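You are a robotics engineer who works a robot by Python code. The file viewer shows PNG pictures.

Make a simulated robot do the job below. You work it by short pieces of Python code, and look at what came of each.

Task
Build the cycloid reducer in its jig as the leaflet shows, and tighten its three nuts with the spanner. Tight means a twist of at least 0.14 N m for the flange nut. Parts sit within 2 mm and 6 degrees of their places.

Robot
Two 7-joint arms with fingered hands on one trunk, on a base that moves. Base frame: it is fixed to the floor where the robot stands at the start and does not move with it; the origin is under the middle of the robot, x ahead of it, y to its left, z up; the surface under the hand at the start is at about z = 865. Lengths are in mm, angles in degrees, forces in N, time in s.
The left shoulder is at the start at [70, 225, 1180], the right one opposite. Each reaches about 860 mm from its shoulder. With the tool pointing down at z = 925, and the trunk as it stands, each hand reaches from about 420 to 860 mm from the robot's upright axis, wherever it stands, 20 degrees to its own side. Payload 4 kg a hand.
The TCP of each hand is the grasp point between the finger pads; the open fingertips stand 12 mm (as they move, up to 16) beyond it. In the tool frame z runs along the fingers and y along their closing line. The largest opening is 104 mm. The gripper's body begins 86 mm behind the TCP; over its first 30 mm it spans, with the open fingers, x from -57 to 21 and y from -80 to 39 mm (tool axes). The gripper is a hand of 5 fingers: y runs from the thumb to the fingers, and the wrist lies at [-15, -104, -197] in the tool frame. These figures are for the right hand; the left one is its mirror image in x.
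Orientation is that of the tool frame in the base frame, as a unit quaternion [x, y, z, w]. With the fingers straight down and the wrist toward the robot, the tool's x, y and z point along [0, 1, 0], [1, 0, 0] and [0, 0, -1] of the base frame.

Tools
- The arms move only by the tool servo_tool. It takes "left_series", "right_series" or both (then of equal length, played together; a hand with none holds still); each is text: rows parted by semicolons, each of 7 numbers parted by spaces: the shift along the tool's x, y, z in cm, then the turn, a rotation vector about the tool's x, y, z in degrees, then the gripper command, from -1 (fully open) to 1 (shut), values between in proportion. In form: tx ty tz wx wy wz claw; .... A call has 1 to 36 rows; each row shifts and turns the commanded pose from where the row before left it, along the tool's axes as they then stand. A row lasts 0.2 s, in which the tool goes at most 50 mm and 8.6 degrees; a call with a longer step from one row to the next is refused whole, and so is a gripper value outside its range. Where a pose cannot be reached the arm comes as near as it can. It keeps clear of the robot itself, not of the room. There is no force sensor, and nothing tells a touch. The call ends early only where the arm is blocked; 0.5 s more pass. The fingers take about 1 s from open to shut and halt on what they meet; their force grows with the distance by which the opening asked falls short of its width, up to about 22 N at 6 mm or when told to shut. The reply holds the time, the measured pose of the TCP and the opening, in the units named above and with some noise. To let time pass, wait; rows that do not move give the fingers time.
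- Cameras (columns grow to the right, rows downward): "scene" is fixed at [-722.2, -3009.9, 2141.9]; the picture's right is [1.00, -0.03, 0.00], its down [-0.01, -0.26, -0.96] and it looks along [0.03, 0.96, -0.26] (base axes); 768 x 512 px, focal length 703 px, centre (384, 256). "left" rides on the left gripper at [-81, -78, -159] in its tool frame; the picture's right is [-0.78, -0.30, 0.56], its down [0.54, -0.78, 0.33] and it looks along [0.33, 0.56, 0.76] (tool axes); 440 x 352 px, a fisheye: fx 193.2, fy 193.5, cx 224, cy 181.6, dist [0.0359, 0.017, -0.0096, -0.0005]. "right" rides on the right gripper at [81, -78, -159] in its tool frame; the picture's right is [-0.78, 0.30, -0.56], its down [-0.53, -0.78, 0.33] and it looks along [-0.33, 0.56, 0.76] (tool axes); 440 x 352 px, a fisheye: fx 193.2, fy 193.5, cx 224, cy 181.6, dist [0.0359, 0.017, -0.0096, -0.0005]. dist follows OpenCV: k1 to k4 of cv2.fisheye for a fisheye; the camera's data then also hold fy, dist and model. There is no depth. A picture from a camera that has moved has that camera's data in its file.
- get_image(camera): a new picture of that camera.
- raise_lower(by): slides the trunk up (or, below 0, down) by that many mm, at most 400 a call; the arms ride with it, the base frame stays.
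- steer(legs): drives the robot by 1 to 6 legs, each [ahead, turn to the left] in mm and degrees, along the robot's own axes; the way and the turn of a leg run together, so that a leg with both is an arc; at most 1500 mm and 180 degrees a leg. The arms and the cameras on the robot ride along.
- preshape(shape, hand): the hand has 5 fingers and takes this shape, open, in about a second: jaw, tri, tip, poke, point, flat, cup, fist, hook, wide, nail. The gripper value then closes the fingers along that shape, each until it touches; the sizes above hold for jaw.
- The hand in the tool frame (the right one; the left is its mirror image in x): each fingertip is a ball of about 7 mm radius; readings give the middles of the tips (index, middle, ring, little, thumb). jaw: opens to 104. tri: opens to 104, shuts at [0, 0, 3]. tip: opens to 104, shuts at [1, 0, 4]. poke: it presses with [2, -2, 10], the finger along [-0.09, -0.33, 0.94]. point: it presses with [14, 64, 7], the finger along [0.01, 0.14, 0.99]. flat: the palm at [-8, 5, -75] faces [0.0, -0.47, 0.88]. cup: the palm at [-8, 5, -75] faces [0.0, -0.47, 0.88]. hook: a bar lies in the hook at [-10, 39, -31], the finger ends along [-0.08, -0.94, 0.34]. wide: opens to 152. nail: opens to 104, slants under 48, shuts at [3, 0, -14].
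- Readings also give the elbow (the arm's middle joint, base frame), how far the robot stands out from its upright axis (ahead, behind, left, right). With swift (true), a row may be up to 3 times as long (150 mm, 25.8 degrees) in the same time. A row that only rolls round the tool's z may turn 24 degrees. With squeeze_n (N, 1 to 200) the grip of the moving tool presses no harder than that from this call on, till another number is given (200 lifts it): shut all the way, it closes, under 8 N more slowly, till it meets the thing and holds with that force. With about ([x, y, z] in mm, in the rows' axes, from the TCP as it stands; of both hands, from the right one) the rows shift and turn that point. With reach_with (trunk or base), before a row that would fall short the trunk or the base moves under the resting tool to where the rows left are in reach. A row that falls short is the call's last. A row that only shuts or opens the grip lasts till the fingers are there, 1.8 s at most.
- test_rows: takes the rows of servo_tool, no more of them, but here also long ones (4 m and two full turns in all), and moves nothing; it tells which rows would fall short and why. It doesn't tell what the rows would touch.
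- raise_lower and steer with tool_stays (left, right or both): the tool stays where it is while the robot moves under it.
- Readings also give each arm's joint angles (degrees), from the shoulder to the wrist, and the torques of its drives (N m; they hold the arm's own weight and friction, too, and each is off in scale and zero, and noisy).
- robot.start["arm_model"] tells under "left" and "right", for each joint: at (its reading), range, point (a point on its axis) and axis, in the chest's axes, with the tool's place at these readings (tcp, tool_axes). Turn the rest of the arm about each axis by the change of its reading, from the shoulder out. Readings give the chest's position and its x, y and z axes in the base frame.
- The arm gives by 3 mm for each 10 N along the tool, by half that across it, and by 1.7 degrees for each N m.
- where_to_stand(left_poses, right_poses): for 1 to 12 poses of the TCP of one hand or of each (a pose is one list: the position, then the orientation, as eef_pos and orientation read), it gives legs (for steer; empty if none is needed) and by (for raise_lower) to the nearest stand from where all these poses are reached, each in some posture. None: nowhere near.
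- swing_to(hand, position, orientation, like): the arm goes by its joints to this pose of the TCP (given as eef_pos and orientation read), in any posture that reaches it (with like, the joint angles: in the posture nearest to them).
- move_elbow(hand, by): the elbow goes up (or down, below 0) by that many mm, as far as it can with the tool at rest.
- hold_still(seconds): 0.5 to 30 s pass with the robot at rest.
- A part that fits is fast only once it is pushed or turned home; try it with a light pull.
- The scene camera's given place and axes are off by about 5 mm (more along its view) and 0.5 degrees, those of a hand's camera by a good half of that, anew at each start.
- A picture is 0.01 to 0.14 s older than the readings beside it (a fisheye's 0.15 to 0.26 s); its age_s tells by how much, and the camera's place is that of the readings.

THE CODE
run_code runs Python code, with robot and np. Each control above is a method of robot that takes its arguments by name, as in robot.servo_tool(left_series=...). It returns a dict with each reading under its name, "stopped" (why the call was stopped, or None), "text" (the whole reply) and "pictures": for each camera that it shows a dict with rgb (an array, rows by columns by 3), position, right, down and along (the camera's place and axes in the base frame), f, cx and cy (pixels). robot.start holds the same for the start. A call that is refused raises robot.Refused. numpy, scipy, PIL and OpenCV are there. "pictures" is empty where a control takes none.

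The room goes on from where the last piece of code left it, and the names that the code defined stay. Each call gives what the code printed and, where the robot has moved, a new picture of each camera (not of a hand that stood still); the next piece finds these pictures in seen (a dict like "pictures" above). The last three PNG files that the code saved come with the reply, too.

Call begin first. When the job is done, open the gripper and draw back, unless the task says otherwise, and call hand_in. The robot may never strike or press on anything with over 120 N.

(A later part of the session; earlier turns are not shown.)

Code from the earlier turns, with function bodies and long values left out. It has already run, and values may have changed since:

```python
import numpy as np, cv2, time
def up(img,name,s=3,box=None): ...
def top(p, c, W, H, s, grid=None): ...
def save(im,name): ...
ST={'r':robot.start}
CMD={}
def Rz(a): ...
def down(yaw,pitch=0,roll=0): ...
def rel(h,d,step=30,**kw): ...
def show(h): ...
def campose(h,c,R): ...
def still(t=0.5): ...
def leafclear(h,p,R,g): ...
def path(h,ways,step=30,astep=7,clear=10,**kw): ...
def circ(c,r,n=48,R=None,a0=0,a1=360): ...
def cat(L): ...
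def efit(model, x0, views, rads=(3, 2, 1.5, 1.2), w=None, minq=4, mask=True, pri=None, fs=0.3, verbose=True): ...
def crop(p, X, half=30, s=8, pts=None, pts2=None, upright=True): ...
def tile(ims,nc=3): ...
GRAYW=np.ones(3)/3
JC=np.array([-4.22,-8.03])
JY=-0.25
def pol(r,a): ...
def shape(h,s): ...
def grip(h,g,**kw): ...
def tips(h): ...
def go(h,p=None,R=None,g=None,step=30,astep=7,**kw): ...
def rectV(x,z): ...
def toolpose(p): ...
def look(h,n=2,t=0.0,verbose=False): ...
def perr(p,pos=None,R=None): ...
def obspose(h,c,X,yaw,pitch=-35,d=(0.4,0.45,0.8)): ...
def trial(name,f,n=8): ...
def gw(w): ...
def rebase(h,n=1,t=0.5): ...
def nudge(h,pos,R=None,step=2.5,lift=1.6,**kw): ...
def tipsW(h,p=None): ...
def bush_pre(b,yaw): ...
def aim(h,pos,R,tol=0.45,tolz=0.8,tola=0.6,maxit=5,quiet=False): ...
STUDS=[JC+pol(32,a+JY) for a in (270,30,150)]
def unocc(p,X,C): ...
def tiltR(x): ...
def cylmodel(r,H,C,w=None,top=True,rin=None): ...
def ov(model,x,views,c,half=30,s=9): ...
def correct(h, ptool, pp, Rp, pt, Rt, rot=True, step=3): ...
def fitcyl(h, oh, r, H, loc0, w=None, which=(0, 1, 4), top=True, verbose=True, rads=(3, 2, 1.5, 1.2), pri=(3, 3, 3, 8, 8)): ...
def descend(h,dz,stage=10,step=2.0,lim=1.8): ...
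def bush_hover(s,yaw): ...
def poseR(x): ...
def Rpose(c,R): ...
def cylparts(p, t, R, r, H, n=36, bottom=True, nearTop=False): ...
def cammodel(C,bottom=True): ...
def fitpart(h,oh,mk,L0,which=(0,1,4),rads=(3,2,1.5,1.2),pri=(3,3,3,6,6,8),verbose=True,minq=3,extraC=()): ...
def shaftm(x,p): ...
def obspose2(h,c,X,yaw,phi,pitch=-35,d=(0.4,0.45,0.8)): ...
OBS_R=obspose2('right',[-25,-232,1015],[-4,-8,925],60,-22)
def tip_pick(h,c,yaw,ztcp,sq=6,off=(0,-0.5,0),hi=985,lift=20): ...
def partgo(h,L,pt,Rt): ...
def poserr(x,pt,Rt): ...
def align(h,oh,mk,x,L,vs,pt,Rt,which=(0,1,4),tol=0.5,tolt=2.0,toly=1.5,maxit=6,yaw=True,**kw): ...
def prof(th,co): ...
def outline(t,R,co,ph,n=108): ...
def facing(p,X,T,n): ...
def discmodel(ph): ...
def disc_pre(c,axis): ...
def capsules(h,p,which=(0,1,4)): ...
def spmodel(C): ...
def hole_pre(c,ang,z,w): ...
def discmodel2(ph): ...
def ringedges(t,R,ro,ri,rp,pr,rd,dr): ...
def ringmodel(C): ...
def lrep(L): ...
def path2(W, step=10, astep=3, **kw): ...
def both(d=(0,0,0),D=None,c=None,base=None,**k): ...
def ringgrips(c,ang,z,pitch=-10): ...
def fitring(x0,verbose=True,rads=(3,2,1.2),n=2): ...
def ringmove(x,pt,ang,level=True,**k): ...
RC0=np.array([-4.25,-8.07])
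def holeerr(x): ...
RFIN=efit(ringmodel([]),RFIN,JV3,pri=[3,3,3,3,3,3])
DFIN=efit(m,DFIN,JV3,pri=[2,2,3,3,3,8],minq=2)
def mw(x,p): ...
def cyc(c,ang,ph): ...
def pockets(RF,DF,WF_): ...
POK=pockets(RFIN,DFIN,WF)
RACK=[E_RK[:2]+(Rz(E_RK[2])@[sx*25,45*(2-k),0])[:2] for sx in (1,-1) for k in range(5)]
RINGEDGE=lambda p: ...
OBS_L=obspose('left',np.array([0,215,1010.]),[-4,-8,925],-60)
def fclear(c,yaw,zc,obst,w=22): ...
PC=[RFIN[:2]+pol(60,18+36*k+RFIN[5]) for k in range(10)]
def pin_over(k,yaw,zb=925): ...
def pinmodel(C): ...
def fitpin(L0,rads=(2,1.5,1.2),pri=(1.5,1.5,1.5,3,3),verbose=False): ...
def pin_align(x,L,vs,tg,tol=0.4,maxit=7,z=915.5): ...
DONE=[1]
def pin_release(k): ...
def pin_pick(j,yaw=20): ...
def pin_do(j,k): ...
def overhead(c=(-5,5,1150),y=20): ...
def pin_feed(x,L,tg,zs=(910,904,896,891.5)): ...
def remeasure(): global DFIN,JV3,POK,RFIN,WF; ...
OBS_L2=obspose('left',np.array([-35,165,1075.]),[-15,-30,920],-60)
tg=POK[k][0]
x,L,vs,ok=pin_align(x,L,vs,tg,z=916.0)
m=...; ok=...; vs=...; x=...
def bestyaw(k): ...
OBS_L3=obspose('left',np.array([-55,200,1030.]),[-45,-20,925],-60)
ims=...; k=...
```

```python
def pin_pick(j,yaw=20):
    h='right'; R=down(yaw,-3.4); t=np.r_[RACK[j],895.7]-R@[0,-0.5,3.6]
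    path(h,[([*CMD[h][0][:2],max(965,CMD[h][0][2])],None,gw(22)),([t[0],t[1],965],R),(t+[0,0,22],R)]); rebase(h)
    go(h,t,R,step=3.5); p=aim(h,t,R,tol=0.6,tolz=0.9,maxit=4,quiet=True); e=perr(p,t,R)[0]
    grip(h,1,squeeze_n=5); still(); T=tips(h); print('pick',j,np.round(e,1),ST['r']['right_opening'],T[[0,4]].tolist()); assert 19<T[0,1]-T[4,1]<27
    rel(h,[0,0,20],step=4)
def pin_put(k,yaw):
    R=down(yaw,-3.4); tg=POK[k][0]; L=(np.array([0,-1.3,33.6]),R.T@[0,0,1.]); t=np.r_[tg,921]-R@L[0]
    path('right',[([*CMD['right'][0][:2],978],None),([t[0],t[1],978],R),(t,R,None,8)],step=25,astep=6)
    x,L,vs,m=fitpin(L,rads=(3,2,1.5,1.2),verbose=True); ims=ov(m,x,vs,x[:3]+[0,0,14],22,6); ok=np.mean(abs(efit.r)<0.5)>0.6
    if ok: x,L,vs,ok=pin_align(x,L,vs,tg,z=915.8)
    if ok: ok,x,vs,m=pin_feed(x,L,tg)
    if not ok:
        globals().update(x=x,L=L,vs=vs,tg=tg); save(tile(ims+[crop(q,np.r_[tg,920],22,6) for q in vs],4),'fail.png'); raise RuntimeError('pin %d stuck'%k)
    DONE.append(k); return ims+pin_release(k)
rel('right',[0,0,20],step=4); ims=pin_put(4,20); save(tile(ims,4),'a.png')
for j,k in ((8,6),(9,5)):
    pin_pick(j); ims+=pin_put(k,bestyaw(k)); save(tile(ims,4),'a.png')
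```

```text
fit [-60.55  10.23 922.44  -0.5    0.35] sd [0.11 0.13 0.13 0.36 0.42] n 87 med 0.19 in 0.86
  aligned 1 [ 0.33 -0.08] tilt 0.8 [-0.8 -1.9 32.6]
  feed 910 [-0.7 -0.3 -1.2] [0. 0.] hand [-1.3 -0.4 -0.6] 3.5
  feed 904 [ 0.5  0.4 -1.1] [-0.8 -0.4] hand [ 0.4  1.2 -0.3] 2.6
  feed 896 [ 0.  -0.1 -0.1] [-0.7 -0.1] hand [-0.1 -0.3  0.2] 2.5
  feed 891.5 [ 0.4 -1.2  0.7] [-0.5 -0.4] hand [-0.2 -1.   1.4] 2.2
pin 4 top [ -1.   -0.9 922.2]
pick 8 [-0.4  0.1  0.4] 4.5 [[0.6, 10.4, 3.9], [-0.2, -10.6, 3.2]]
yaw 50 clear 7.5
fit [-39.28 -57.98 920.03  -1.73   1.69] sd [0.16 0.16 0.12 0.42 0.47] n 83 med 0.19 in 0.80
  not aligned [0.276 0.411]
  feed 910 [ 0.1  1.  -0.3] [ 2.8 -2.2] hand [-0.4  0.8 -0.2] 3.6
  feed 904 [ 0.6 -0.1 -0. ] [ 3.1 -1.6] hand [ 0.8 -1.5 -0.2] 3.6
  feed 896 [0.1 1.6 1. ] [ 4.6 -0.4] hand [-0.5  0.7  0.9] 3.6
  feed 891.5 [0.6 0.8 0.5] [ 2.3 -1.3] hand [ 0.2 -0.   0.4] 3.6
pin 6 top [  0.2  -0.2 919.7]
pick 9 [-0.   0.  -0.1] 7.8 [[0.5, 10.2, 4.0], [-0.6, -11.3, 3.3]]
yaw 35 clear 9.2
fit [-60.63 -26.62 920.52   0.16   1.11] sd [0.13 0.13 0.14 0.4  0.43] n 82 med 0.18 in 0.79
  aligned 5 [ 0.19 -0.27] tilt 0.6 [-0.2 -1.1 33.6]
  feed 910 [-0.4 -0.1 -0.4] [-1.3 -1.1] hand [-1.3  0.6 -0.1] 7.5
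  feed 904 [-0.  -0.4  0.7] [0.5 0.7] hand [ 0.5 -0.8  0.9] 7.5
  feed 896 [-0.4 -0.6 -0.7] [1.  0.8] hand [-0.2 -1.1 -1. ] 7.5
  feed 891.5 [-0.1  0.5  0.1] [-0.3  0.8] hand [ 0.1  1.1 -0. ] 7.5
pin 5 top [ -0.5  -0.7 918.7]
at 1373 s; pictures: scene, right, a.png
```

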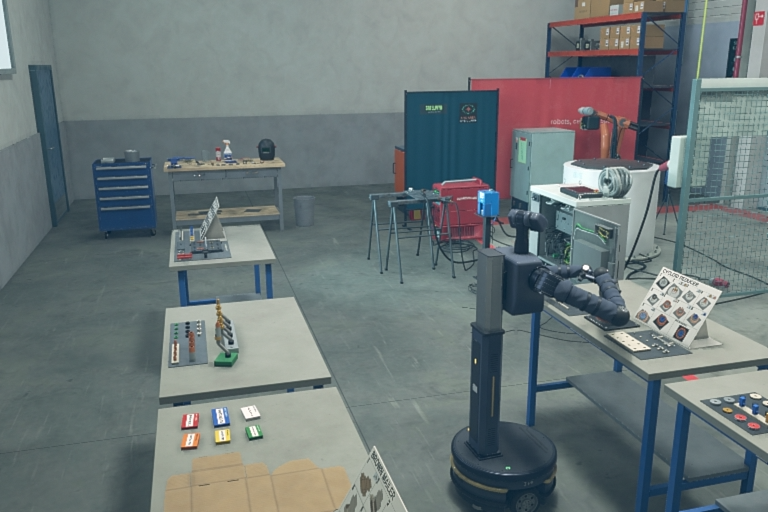

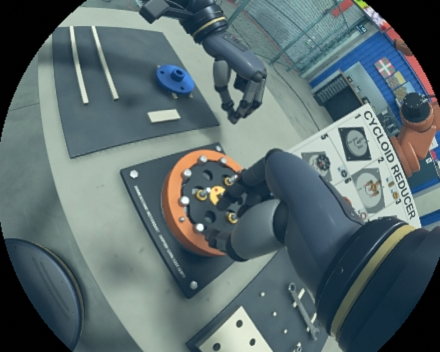

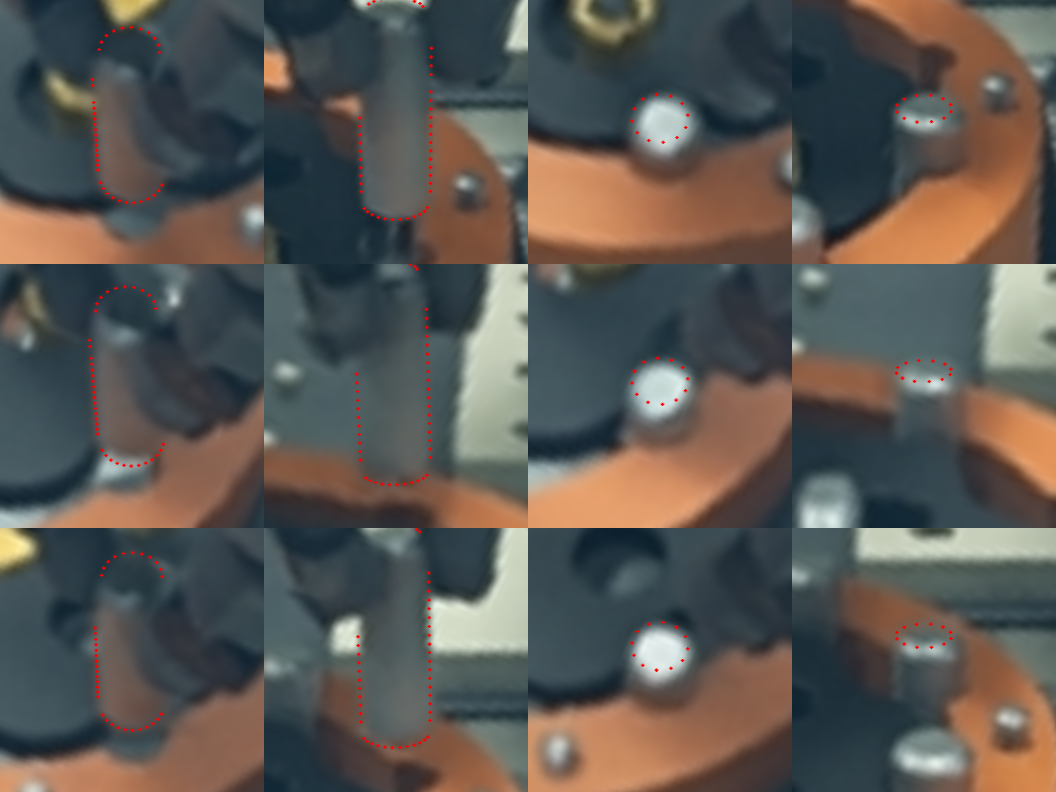

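```python
JV4=[overhead(c,y) for c,y in (((-5,-10,1155),20),((-70,-50,1150),50),((-60,40,1150),20))]
for k in range(10):
    x=efit(lambda x,p:(*circ(x[:3],x[3],20),GRAYW),[*PC[k],921.8,4.8],JV4,rads=(2,1.2),pri=[2,2,2,1],verbose=False); print(k,np.round(x[:2]-(JC+pol(60,18+36*k+JY)),1),np.round(x[2:],1))
RFIN=efit(ringmodel([]),RFIN,JV4,pri=[3,3,3,.1,.1,3],rads=(1.5,1.2)); DFIN=efit(discmodel2(0)([]),DFIN,JV4,pri=[2,2,.1,.05,.05,3],minq=2,rads=(1.5,1.2))
im=[top(JV4[0],[*JC,917],165,165,4,10)]
go('right',[-60,-230,1010],down(30),g=1)
rebase('left'); FV=[]
for c,y in (((20,230,1120),-30),((70,255,1110),-10),((-20,290,1100),-10),((0,170,1100),10)):
    p,R=campose('left',c,down(y)); go('left',p,R); FV.append(look('left',t=0.5,n=3))
BLUE=np.array([-.7,0,.7])
def m(x,p):
    t=np.array(x[:3]); L=[circ(t,x[4],60)]; W=[np.where(facing(p,*L[0],[0,0,1.])[:,None],GRAYW*1.5,BLUE)]
    for k in range(3): L.append(circ(t+np.r_[pol(x[5],x[3]+120*k),0],x[6],14)); W.append(np.tile([0,0,-1.],(14,1)))
    L.append(circ(np.r_[x[:2],x[7]],x[8],20)); W.append(np.tile([0,0,-1.],(20,1)))
    return (*cat(L),np.vstack(W))
FL=efit(m,[72.2,256.8,881.5,-90,44,32,4.4,897.5,8],FV,rads=(3,2,1.2))
save(tile(im+[crop(FV[3],FL[:3],55,6,m(FL,FV[3])[0])],2),'a.png')
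```

```text
0 [-0.   0.3] [921.6   4.3]
1 [-0.6 -0.6] [920.8   4.5]
2 [0.2 0.2] [921.1   4.5]
3 [0.1 0.2] [921.1   4.4]
4 [-0.5 -0.4] [921.3   4.4]
5 [-0.6  0.1] [921.4   4.4]
6 [-0.7 -0.4] [921.    4.4]
7 [ 0.1 -0.2] [920.7   4.4]
8 [0.5 0.9] [921.3   4.5]
9 [0.4 0.1] [920.8   4.5]
fit [ -4.27  -8.34 912.7    0.18  -0.08  -0.37] sd [0.04 0.04 0.08 0.08 0.08 0.08] n 510 med 0.14 in 0.90
fit [ -4.23  -5.57 912.18   0.     0.05  29.44] sd [0.04 0.04 0.07 0.05 0.05 0.07] n 607 med 0.32 in 0.64
fit [ 72.27 256.81 881.46 -90.22  43.99  32.03   4.56 896.96   8.17] sd [0.04 0.03 0.13 0.08 0.04 0.05 0.03 0.22 0.05] n 462 med 0.11 in 0.98
at 1392 s; pictures: scene, right, left, a.png
```

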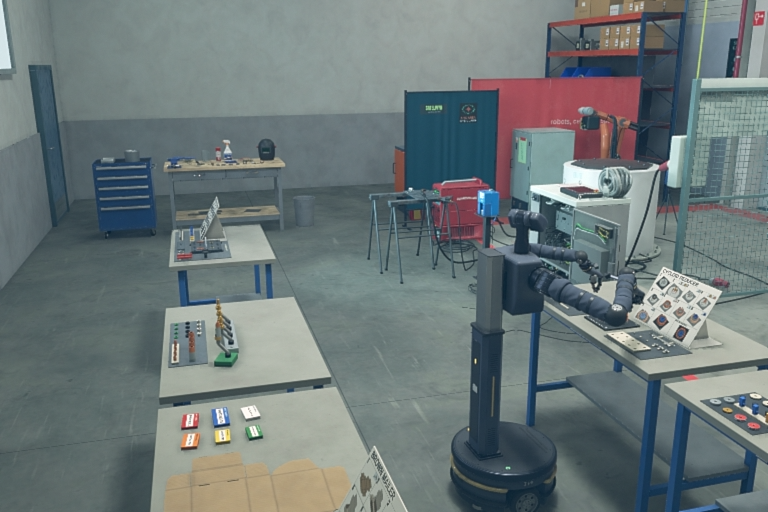

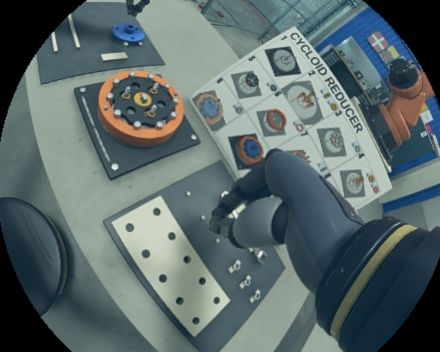

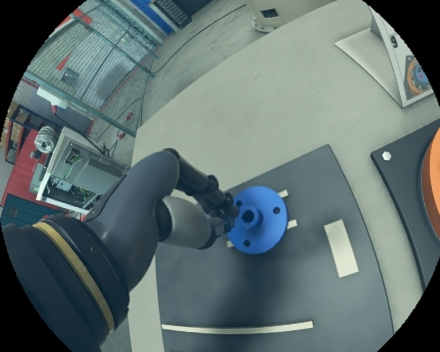

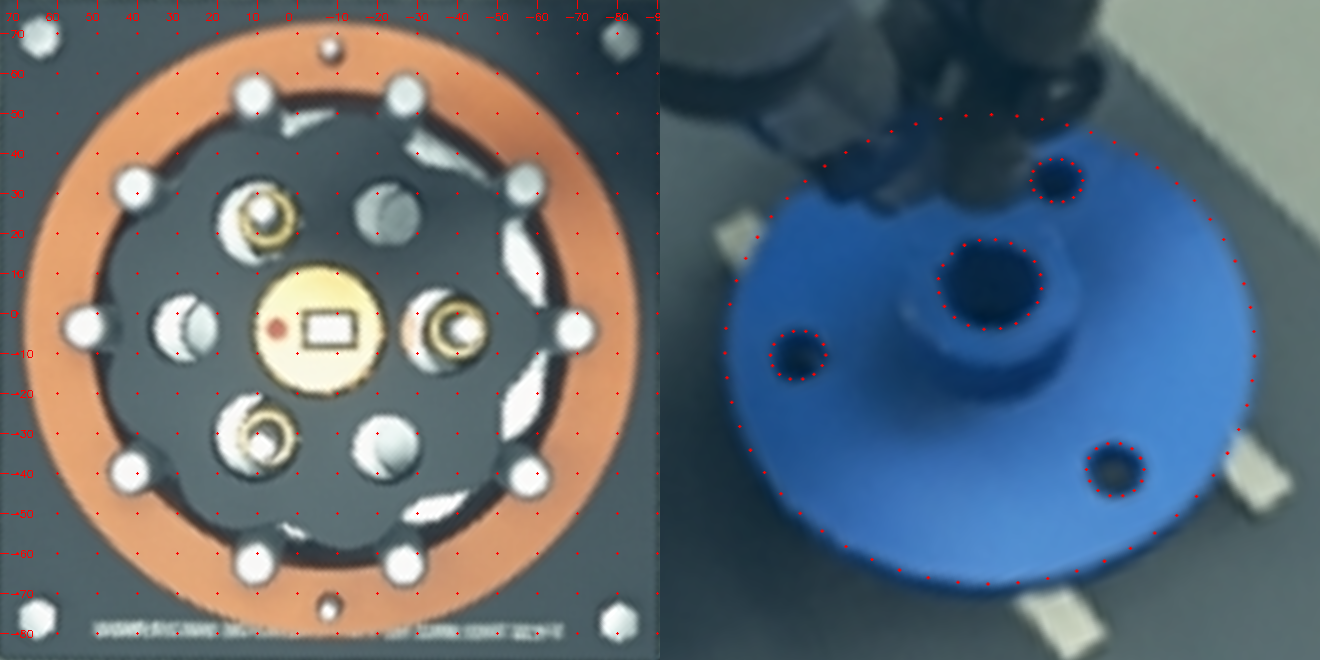

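```python
s=open('lib2.py').read()
i=s.find('def circ'); print(s[i:i+3800])
print('OBS_R',OBS_R,'OBS_L',OBS_L,'OBS_L2',OBS_L2,'OBS_L3',OBS_L3); print(FL); show('left'); show('right')
```

```text
    r=np.cross(a,upv);r/
OBS_R (array([ 130.23 , -118.353,  984.769]), array([[-0.866,  0.087,  0.493],
       [ 0.385,  0.744,  0.546],
       [-0.319,  0.662, -0.678]])) OBS_L (array([137.138, 106.207, 924.658]), array([[ 0.902,  0.372,  0.221],
       [ 0.43 , -0.714, -0.553],
       [-0.048,  0.593, -0.803]])) OBS_L2 (array([113.397,  99.728, 967.094]), array([[ 0.856,  0.431,  0.286],
       [ 0.502, -0.824, -0.262],
       [ 0.123,  0.368, -0.922]])) OBS_L3 (array([ 89.405, 106.006, 939.234]), array([[ 0.877,  0.4  ,  0.265],
       [ 0.48 , -0.739, -0.473],
       [ 0.007,  0.542, -0.84 ]]))
[ 72.267 256.812 881.462 -90.22   43.987  32.03    4.556 896.96    8.167]
left pos [ 65.2 262.2 940.5] err [ 2.42 -1.09 -0.5 ] [-0.01 -0.16 -0.17] open 0.1 q [83.8, 45.5, -88.3, 89.7, 54.6, -65.4, 58.7] t 1391.8
right pos [ -59.7 -229.8 1011.7] err [0.34 0.21 1.7 ] [ 0.  -0.   0.1] open 0.0 q [60.2, 64.4, -48.5, 119.4, 71.6, -74.0, 22.5] t 1391.8
at 1392 s; pictures: none, as the robot has not moved
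```

```python
p=look('left',n=3,verbose=True); q=look('right',n=3,verbose=True)
up(p['rgb'],'a.png',2.5); up(q['rgb'],'b.png',2.5)
save(crop(p,[FL[0],FL[1],885],60,8),'c.png'); print(p['position'],q['position'])
```

```text
loc 800 pts 6 edges 96 med 0.08 in 0.98 d [ 0.23  0.68  0.55  0.03  0.04 -0.05] sd [0.3  0.25 0.21]
loc 801 pts 58 edges 390 med 0.11 in 0.97 d [ 0.01  0.5  -0.26 -0.11  0.06 -0.02] sd [0.15 0.19 0.2 ]
[  -0.423  165.845 1100.562] [-167.731 -200.609 1172.891]
at 1392 s; pictures: a.png, b.png, c.png
```

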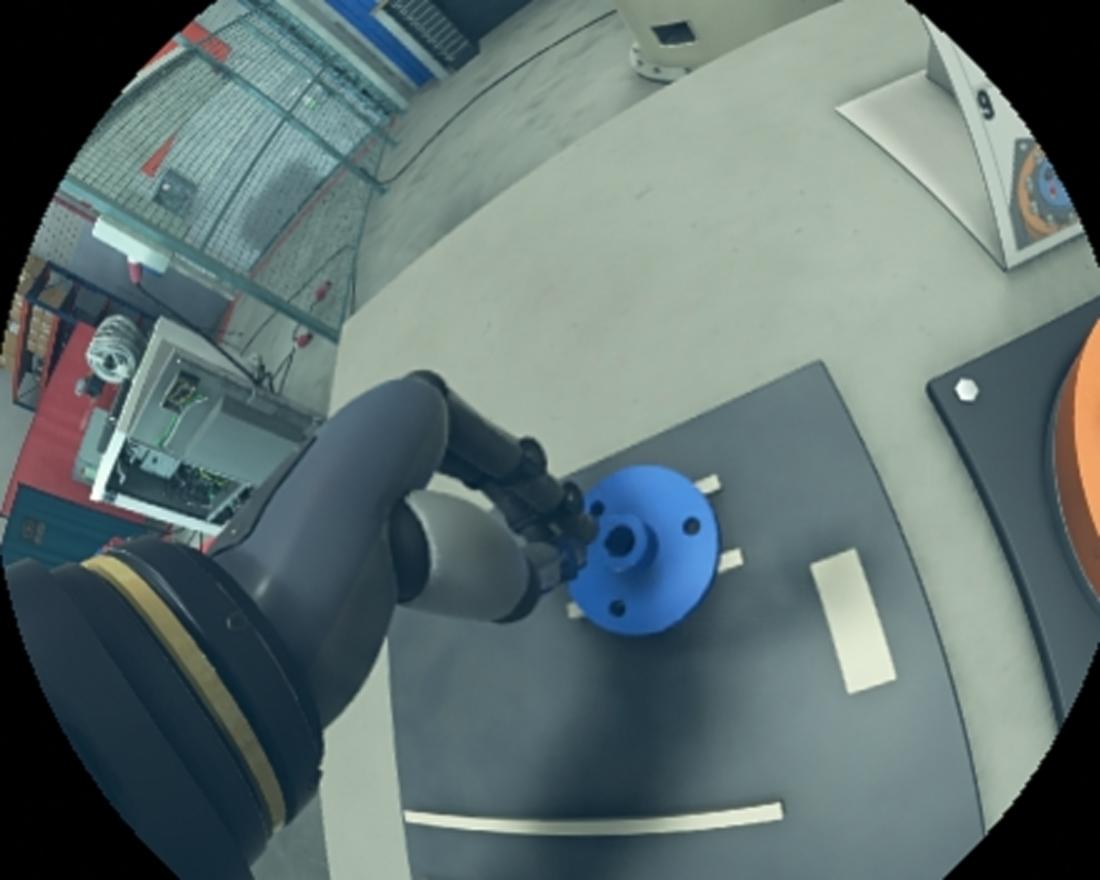

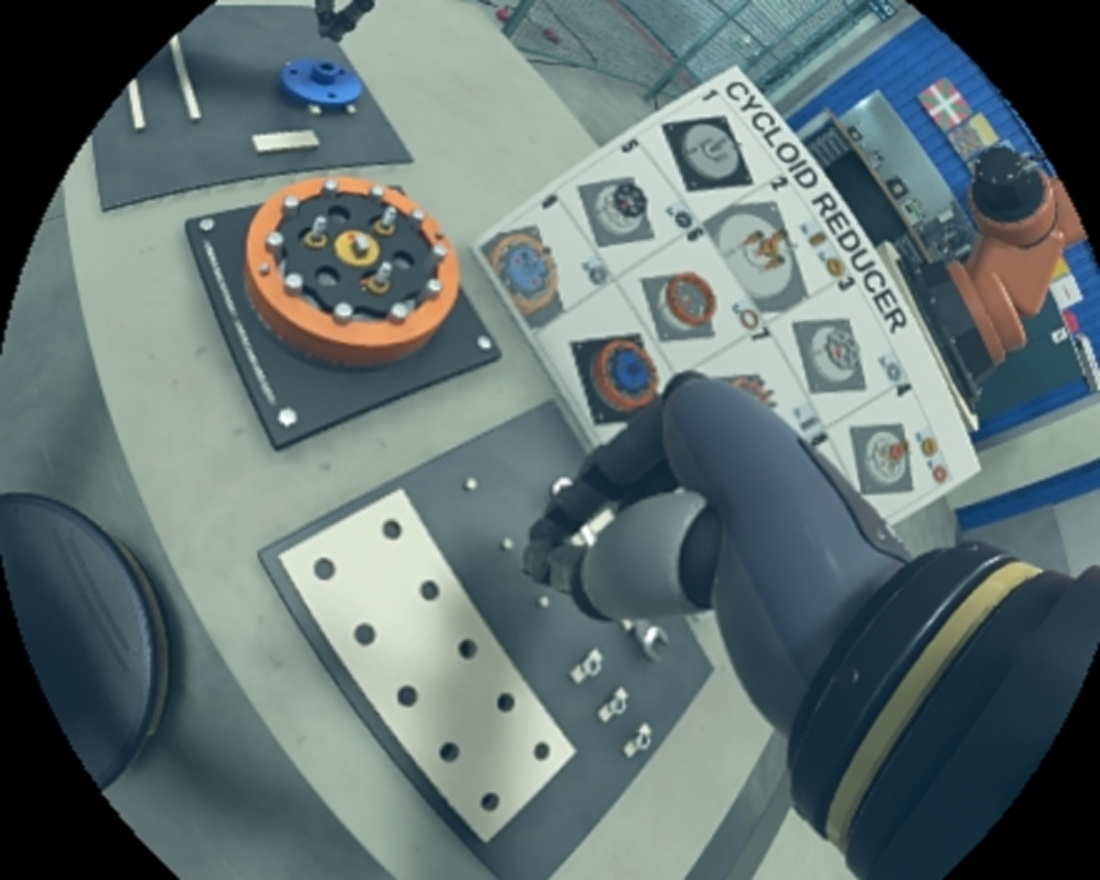

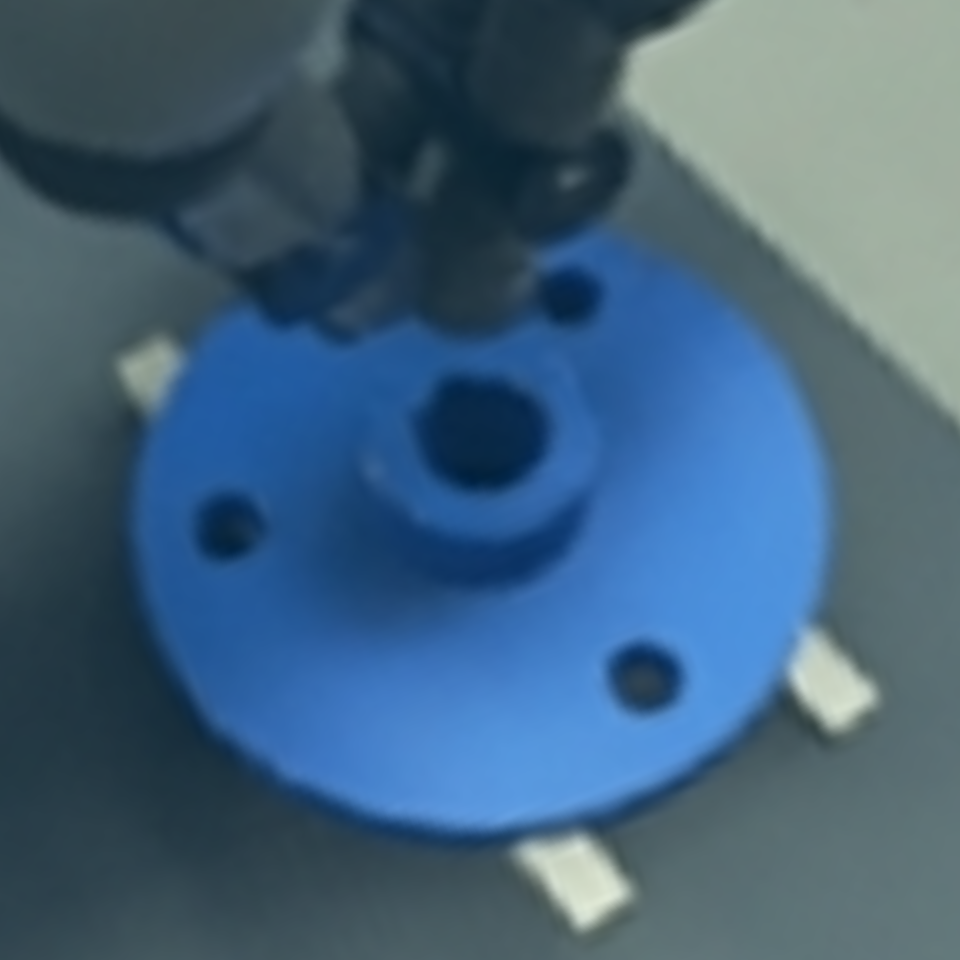

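```python
BLUE=np.array([-.7,0,.7])
def flmodel(C):
    def m(x,p):
        R=poseR(x); t=np.array(x[:3]); n=R[:,2]
        v=p['position']-t; el=(v@n)/np.linalg.norm(v); v=v-(v@n)*n; v/=np.linalg.norm(v)
        X3,T3=circ(t,44,72,R); X2,T2=circ(t-8*n,44,72,R)
        L=[(X3,T3),(X2,T2)]; U=[(X3-t)@v<0.1*44,(X2-t)@v>0.3*44]; W=[np.tile(BLUE,(72,1)),np.tile(BLUE,(72,1))]
        for k in range(3):
            c=t+R@np.r_[pol(32.0,120*k)[:2],0]; L.append(circ(c,4.55,16,R)); U.append(np.ones(16,bool)); W.append(np.tile([0,-.4,-.6],(16,1)))
        L.append(circ(t+15.5*n,8.17,20,R)); U.append(np.ones(20,bool)); W.append(np.tile([0,-.4,-.6],(20,1)))
        X,T=cat(L); U=np.concatenate(U)
        hub=[(t+2*n,t+12*n,14.5)]; u2=unocc(p,X,hub); u2[-20:]=True
        return X,T,np.vstack(W),U&u2&unocc(p,X,C)
    return m
print(pol(1,30))
h='left'
go(h,[FL[0],FL[1],960],down(0)); shape(h,'tip'); grip(h,gw(44)); still()
print(tips(h))
p=rebase(h,n=2); m=flmodel(capsules(h,p,(0,4))); x=efit(m,[FL[0],FL[1],FL[2],0,0,FL[3]],[p],mask=False,pri=(2,2,.2,.2,.2,3))
save(tile(ov(m,x,[p],x[:3],55,8),1),'a.png')
```

```text
[0.866 0.5  ]
[[  0.   29.2   3.9]
 [  9.   -4.  -47.1]
 [ 24.9  -7.9 -54. ]
 [ 35.9  -7.3 -61.7]
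 [ -0.3 -29.9   2.4]]
fit [ 72.47 257.1  881.28  -0.12   0.03 -90.08] sd [0.09 0.1  0.18 0.17 0.16 0.22] n 128 med 0.20 in 0.88
at 1396 s; pictures: scene, left, a.png
```

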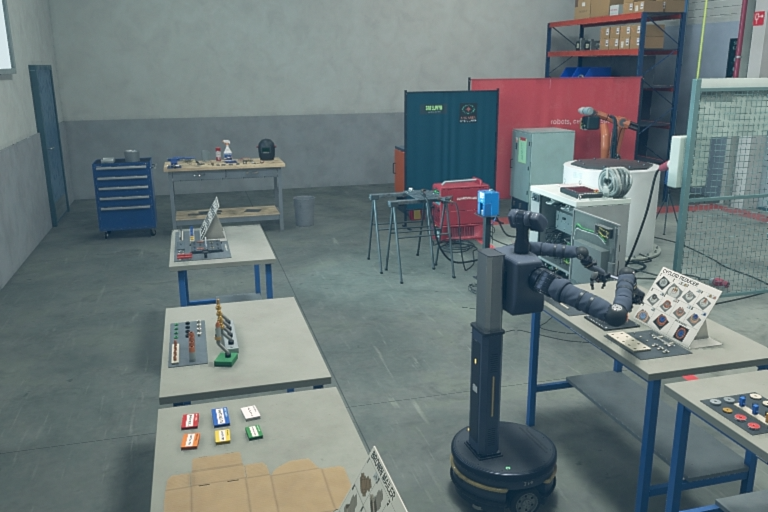

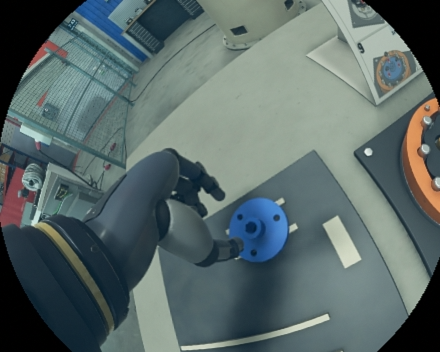

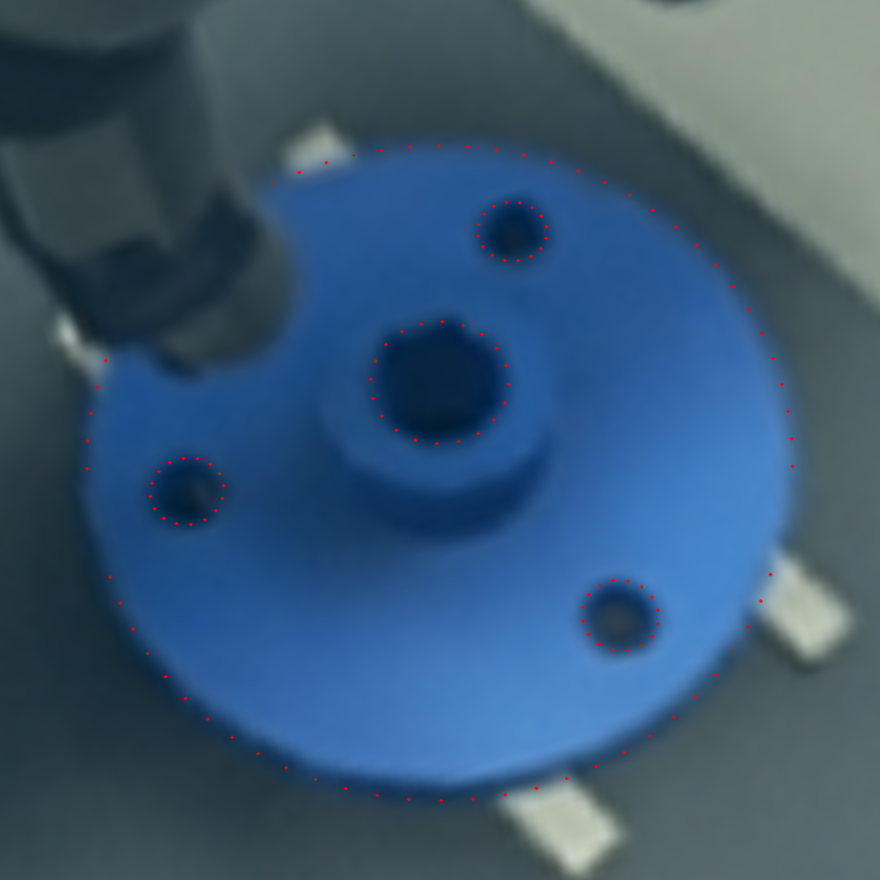

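```python
FC=np.array([72.35,256.95])
p0,p=tip_pick('left',FC,0,895.6,sq=10,off=(0,-0.4,0),hi=950,lift=20)
a,R=p0['tool']; L=(R.T@(np.array([*FC,881.4])-a),R.T@Rz(-90.15))
x,L,vs,m=fitpart('left',None,flmodel,L,which=(0,4),pri=(2,2,2,5,5,5))
print(np.round(L[0],2))
save(tile(ov(m,x,vs,x[:3],55,8),1),'a.png')
```

```text
aim left 1 [-0.6   0.66  0.18] [ 0.17 -0.01 -0.04]
aim left 5 [ 0.12 -0.12  1.23] [ 0.17 -0.04 -0.04]
at [ 0.58  -0.473 -0.864] [ 0.175  0.04  -0.094]
23.2 [[0.6, 18.5, 4.2], [9.2, -3.4, -56.4], [0.0, -19.6, 2.8]]
0.0 [[-1.0, 6.0, 3.9], [8.8, -4.6, -47.1], [-0.1, -4.4, 2.6]]
fit [ 69.69 257.76 896.97 -10.67  -1.65 -99.28] sd [0.22 0.48 0.75 0.51 0.89 0.65] n 42 med 0.28 in 0.71
[ 1.53 -2.87 16.85]
at 1414 s; pictures: scene, left, a.png
```

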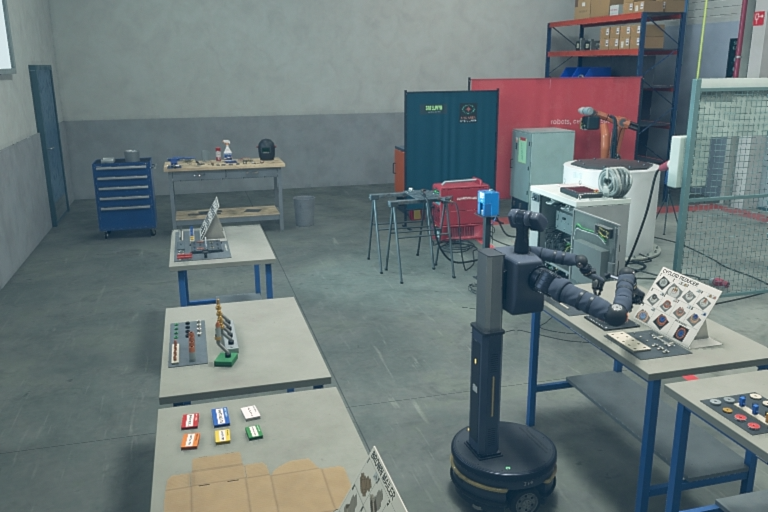

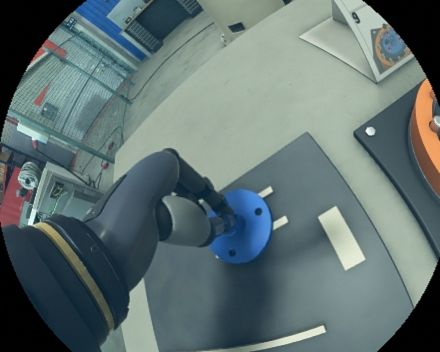

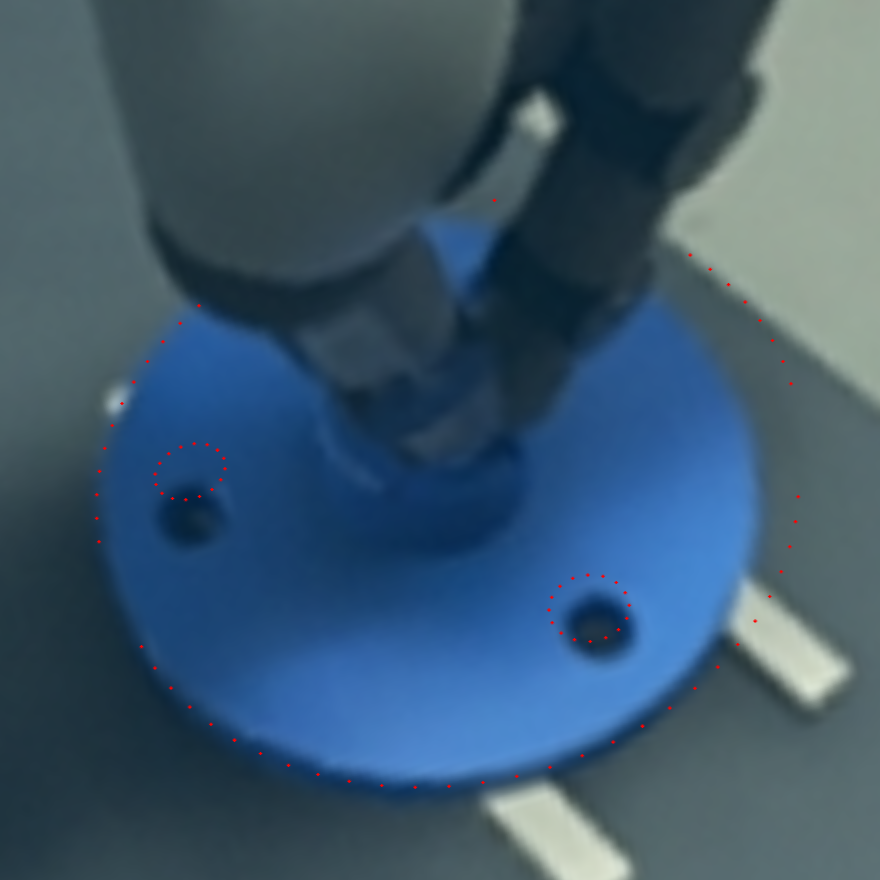

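```python
h='left'
print(p0['r']['left_joint torques'] if 'left_joint torques' in p0['r'] else [k for k in p0['r'] if 'left' in k])
go(h,CMD[h][0]+[0,0,30],g=gw(60)); still()
p=rebase(h,n=2); m=flmodel(capsules(h,p,(0,4))); x=efit(m,[FL[0],FL[1],FL[2],0,0,FL[3]],[p],rads=(5,3,2,1.5,1.2),mask=False,pri=(5,5,.2,.2,.2,8))
save(tile(ov(m,x,[p],x[:3],55,8),1),'a.png')
```

```text
[18.23, 3.6, 4.31, 1.44, -0.28, 0.57, -0.1]
fit [ 72.4  263.12 881.2   -0.18   0.09 -89.93] sd [0.11 0.11 0.18 0.17 0.16 0.23] n 112 med 0.20 in 0.82
at 1416 s; pictures: scene, left, a.png
```

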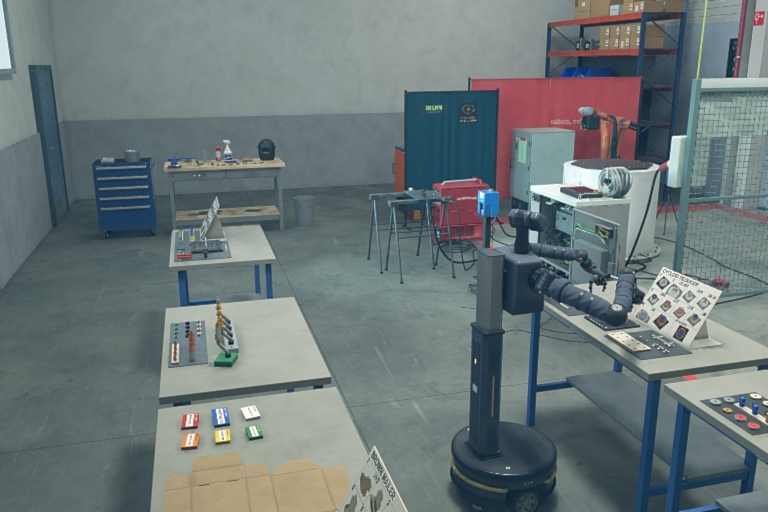

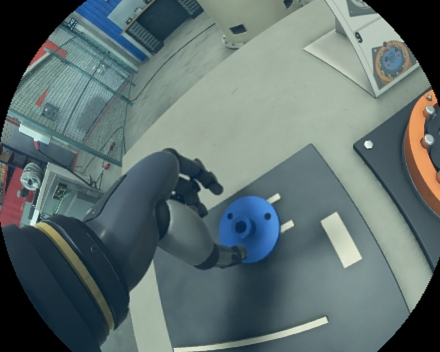

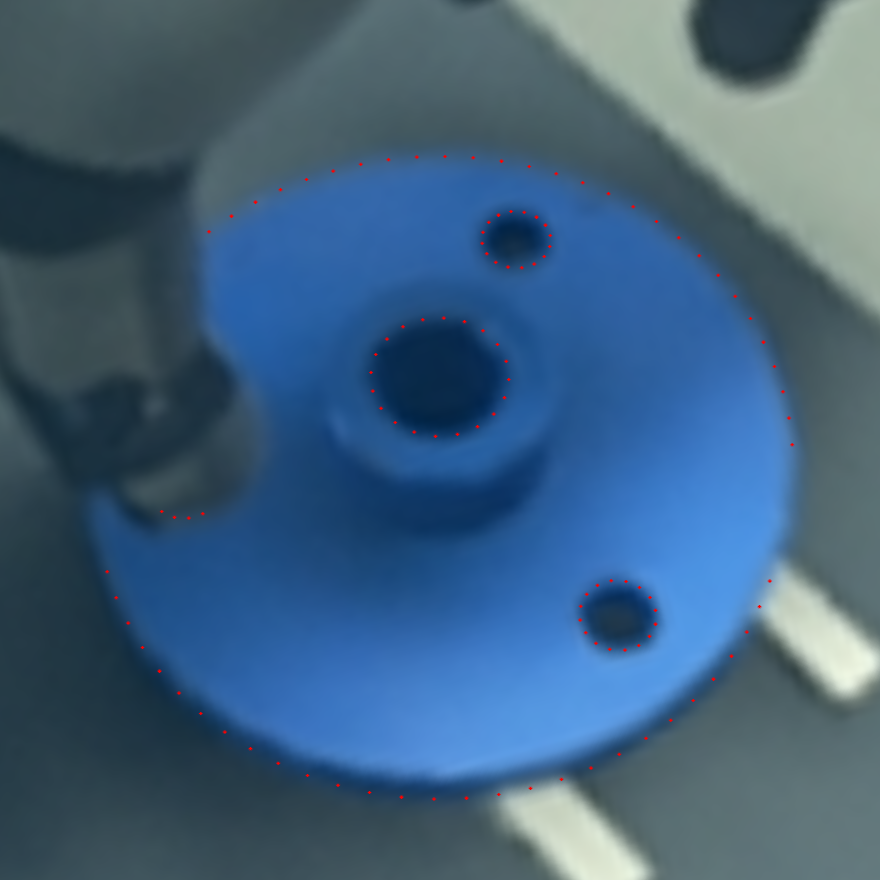

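```python
h='left'; FC=x[:2].copy(); FY=x[5]
shape(h,'tri'); grip(h,gw(44)); still(); print(tips(h))
R=down(-13); t=np.array([*FC,896.0])-R@[0,-1.0,0]
go(h,t+[0,0,25],R); aim(h,t+[0,0,25],R,tol=1,tolz=1.5)
go(h,t+[0,0,3.0],step=4); aim(h,t+[0,0,3.0],R,tol=0.5,tolz=1.0,maxit=3)
go(h,t,step=1.5); p0=look(h,t=0.5); print('at',*perr(p0,t,R)); print(p0['r']['left_joint torques'])
grip(h,1,squeeze_n=12); still(); print(ST['r'][h+'_opening'],tips(h).tolist())
p=look(h,t=0.5); print(ST['r'][h+'_opening'],tips(h)[[0,1,4]].tolist()); print(tipsW(h,p)[[0,1,4]]-[*FC,0])
m=flmodel(capsules(h,p,(0,1,4))); x=efit(m,x,[p],mask=False,pri=(2,2,.2,.2,.2,3))
save(tile(ov(m,x,[p],x[:3],55,8),1),'a.png')
```

```text
[[ -8.4  29.2   4.1]
 [  9.   28.8   3.1]
 [ 24.7  -7.1 -54.9]
 [ 35.7  -7.4 -62.1]
 [  0.  -28.9   2.5]]
aim left 0 [ 0.8  -0.51  0.67] [-0.3   0.19  0.  ]
aim left 3 [-0.59 -0.51  0.29] [-0.24  0.14  0.03]
at [-0.08  -0.622 -0.658] [-0.251  0.088  0.02 ]
[17.37, 3.71, 4.35, 1.38, -0.16, 0.83, -0.02]
18.6 [[-9.2, 15.7, 3.9], [9.2, 14.4, 3.9], [24.6, -6.7, -60.6], [35.5, -7.2, -67.1], [-0.2, -19.7, 3.5]]
18.9 [[-9.2, 15.7, 3.9], [9.2, 14.4, 3.9], [-0.2, -19.7, 3.5]]
[[ 14.074 -13.548 891.431]
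 [ 16.94    4.673 891.339]
 [-18.399   3.175 891.794]]
fit [ 72.24 262.85 881.13  -0.21   0.09 -89.52] sd [0.11 0.09 0.17 0.17 0.17 0.21] n 81 med 0.20 in 0.83
at 1432 s; pictures: scene, left, a.png
```

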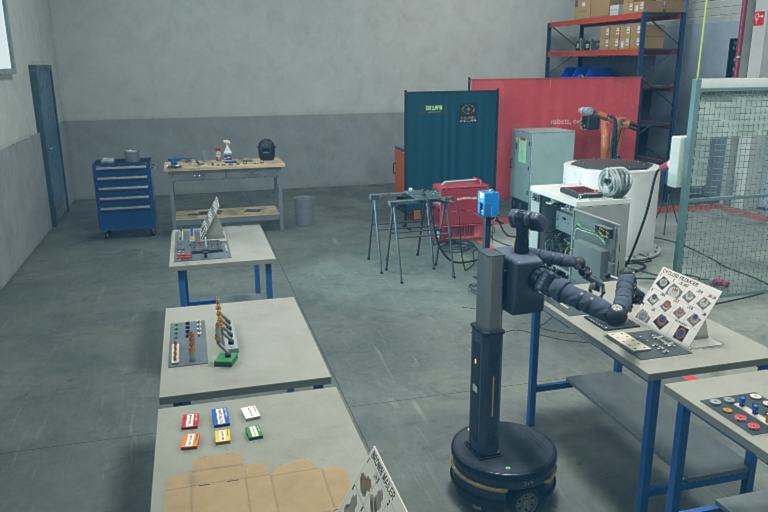

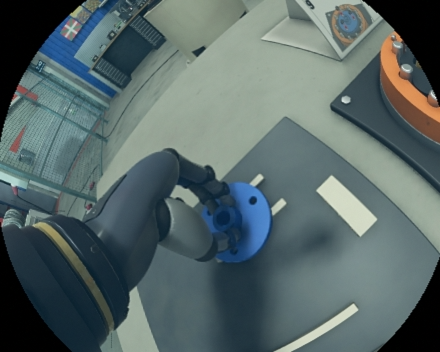

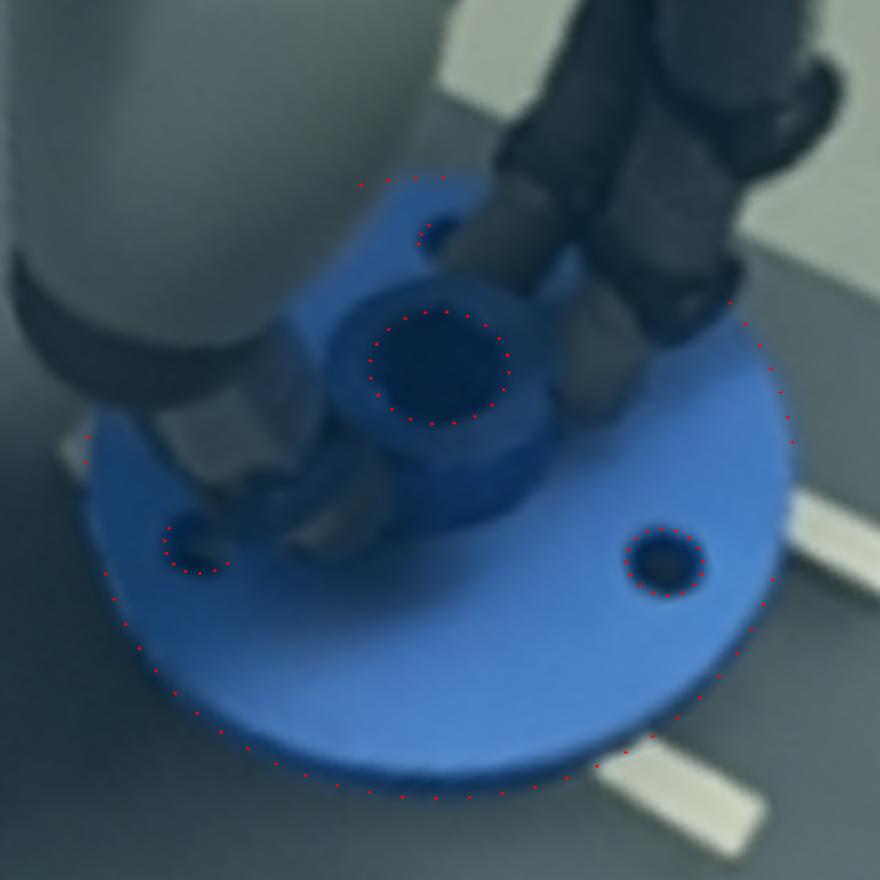

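```python
a,R=p['tool']; L=(R.T@(x[:3]-a),R.T@poseR(x)); print(np.round(L[0],2))
for i in range(3):
    rel(h,[0,0,3],step=1.5); 
    x,L,vs,m=fitpart('left',None,flmodel,L,which=(0,1,4),pri=(2,2,2,3,3,3),rads=(3,2,1.2))
    print('   tool z %.1f'%vs[0]['tool'][0][2],np.round(L[0],2),tips(h)[[0,1,4]].tolist(),ST['r']['left_joint torques'])
save(tile(ov(m,x,vs,x[:3],55,8),1),'a.png')
```

```text
[ 0.6  -1.15 14.15]
fit [ 73.46 264.2  881.41  -0.92   0.99 -89.27] sd [0.17 0.13 0.32 0.36 0.36 0.24] n 86 med 0.27 in 0.78
   tool z 896.6 [ 0.8  -0.51 15.22] [[-9.2, 15.7, 3.9], [8.9, 15.1, 3.6], [0.4, -19.4, 4.1]] [19.94, 3.56, 5.4, 1.67, -0.19, 1.33, -0.03]
fit [ 72.83 263.43 884.31  -0.34   1.54 -89.34] sd [0.16 0.12 0.31 0.36 0.35 0.26] n 86 med 0.24 in 0.73
   tool z 899.0 [ 0.63 -0.59 14.73] [[-9.2, 15.7, 3.9], [8.9, 15.1, 3.6], [0.4, -19.4, 4.1]] [19.64, 3.28, 5.25, 1.72, -0.18, 1.35, 0.0]
fit [ 73.54 262.64 890.08  -0.48   1.78 -89.33] sd [0.18 0.12 0.33 0.34 0.36 0.25] n 88 med 0.24 in 0.72
   tool z 904.7 [ 0.65 -0.53 14.61] [[-9.2, 15.7, 3.9], [8.9, 15.1, 3.6], [0.4, -19.4, 4.1]] [19.91, 3.98, 5.71, 1.55, -0.2, 1.3, 0.01]
at 1436 s; pictures: scene, left, a.png
```

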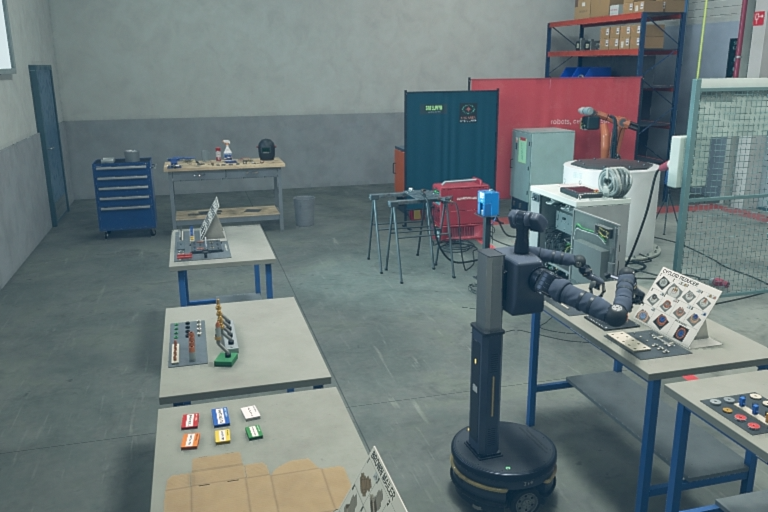

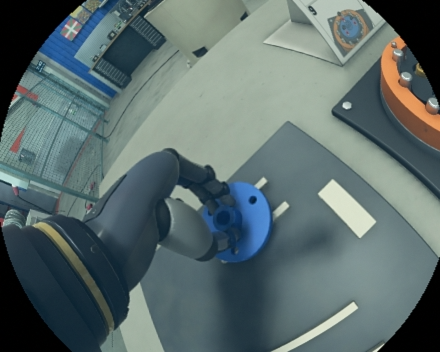

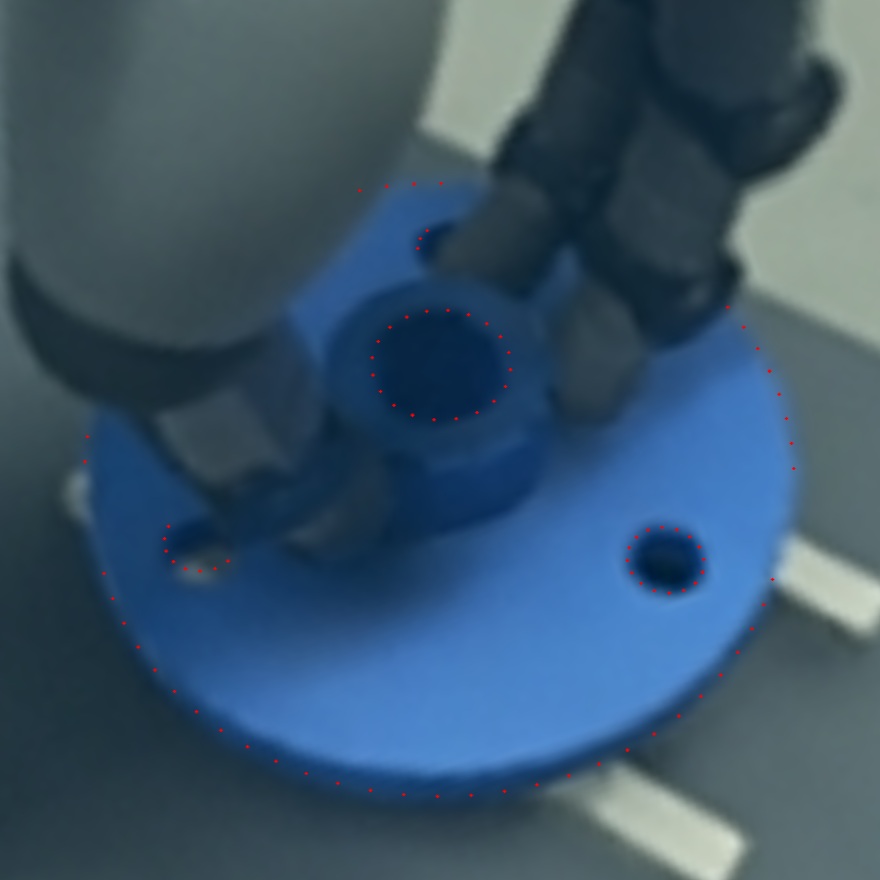

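```python
path('right',[(OBS_R[0]+[-60,-50,50],OBS_R[1]),(OBS_R[0],OBS_R[1])])
o=look('right',t=0.5,n=3,verbose=True)
x,L,vs,m=fitpart('left',None,flmodel,L,which=(0,1,4),pri=(2,2,2,3,3,3),rads=(3,2,1.2))
print('   tool z %.1f'%vs[0]['tool'][0][2],np.round(L[0],2),tips(h)[[0,1,4]].tolist())
pts=np.vstack([np.vstack([circ([*s_,932.5],4,12)[0],circ([*s_,914.5],7,12)[0]]) for s_ in STUDS])
save(crop(o,[*JC,922],55,10,pts),'a.png')
```

```text
loc 825 pts 32 edges 153 med 0.15 in 0.88 d [ 0.63  1.93 -0.49  0.03  0.07 -0.12] sd [0.2  0.16 0.16]
fit [ 73.46 262.56 889.54  -1.61   1.26 -90.54] sd [0.17 0.12 0.32 0.34 0.34 0.24] n 89 med 0.23 in 0.79
   tool z 904.6 [ 0.38 -0.62 15.03] [[-9.2, 15.7, 3.9], [7.8, 16.2, 4.5], [0.4, -19.4, 4.1]]
at 1440 s; pictures: scene, right, a.png
```

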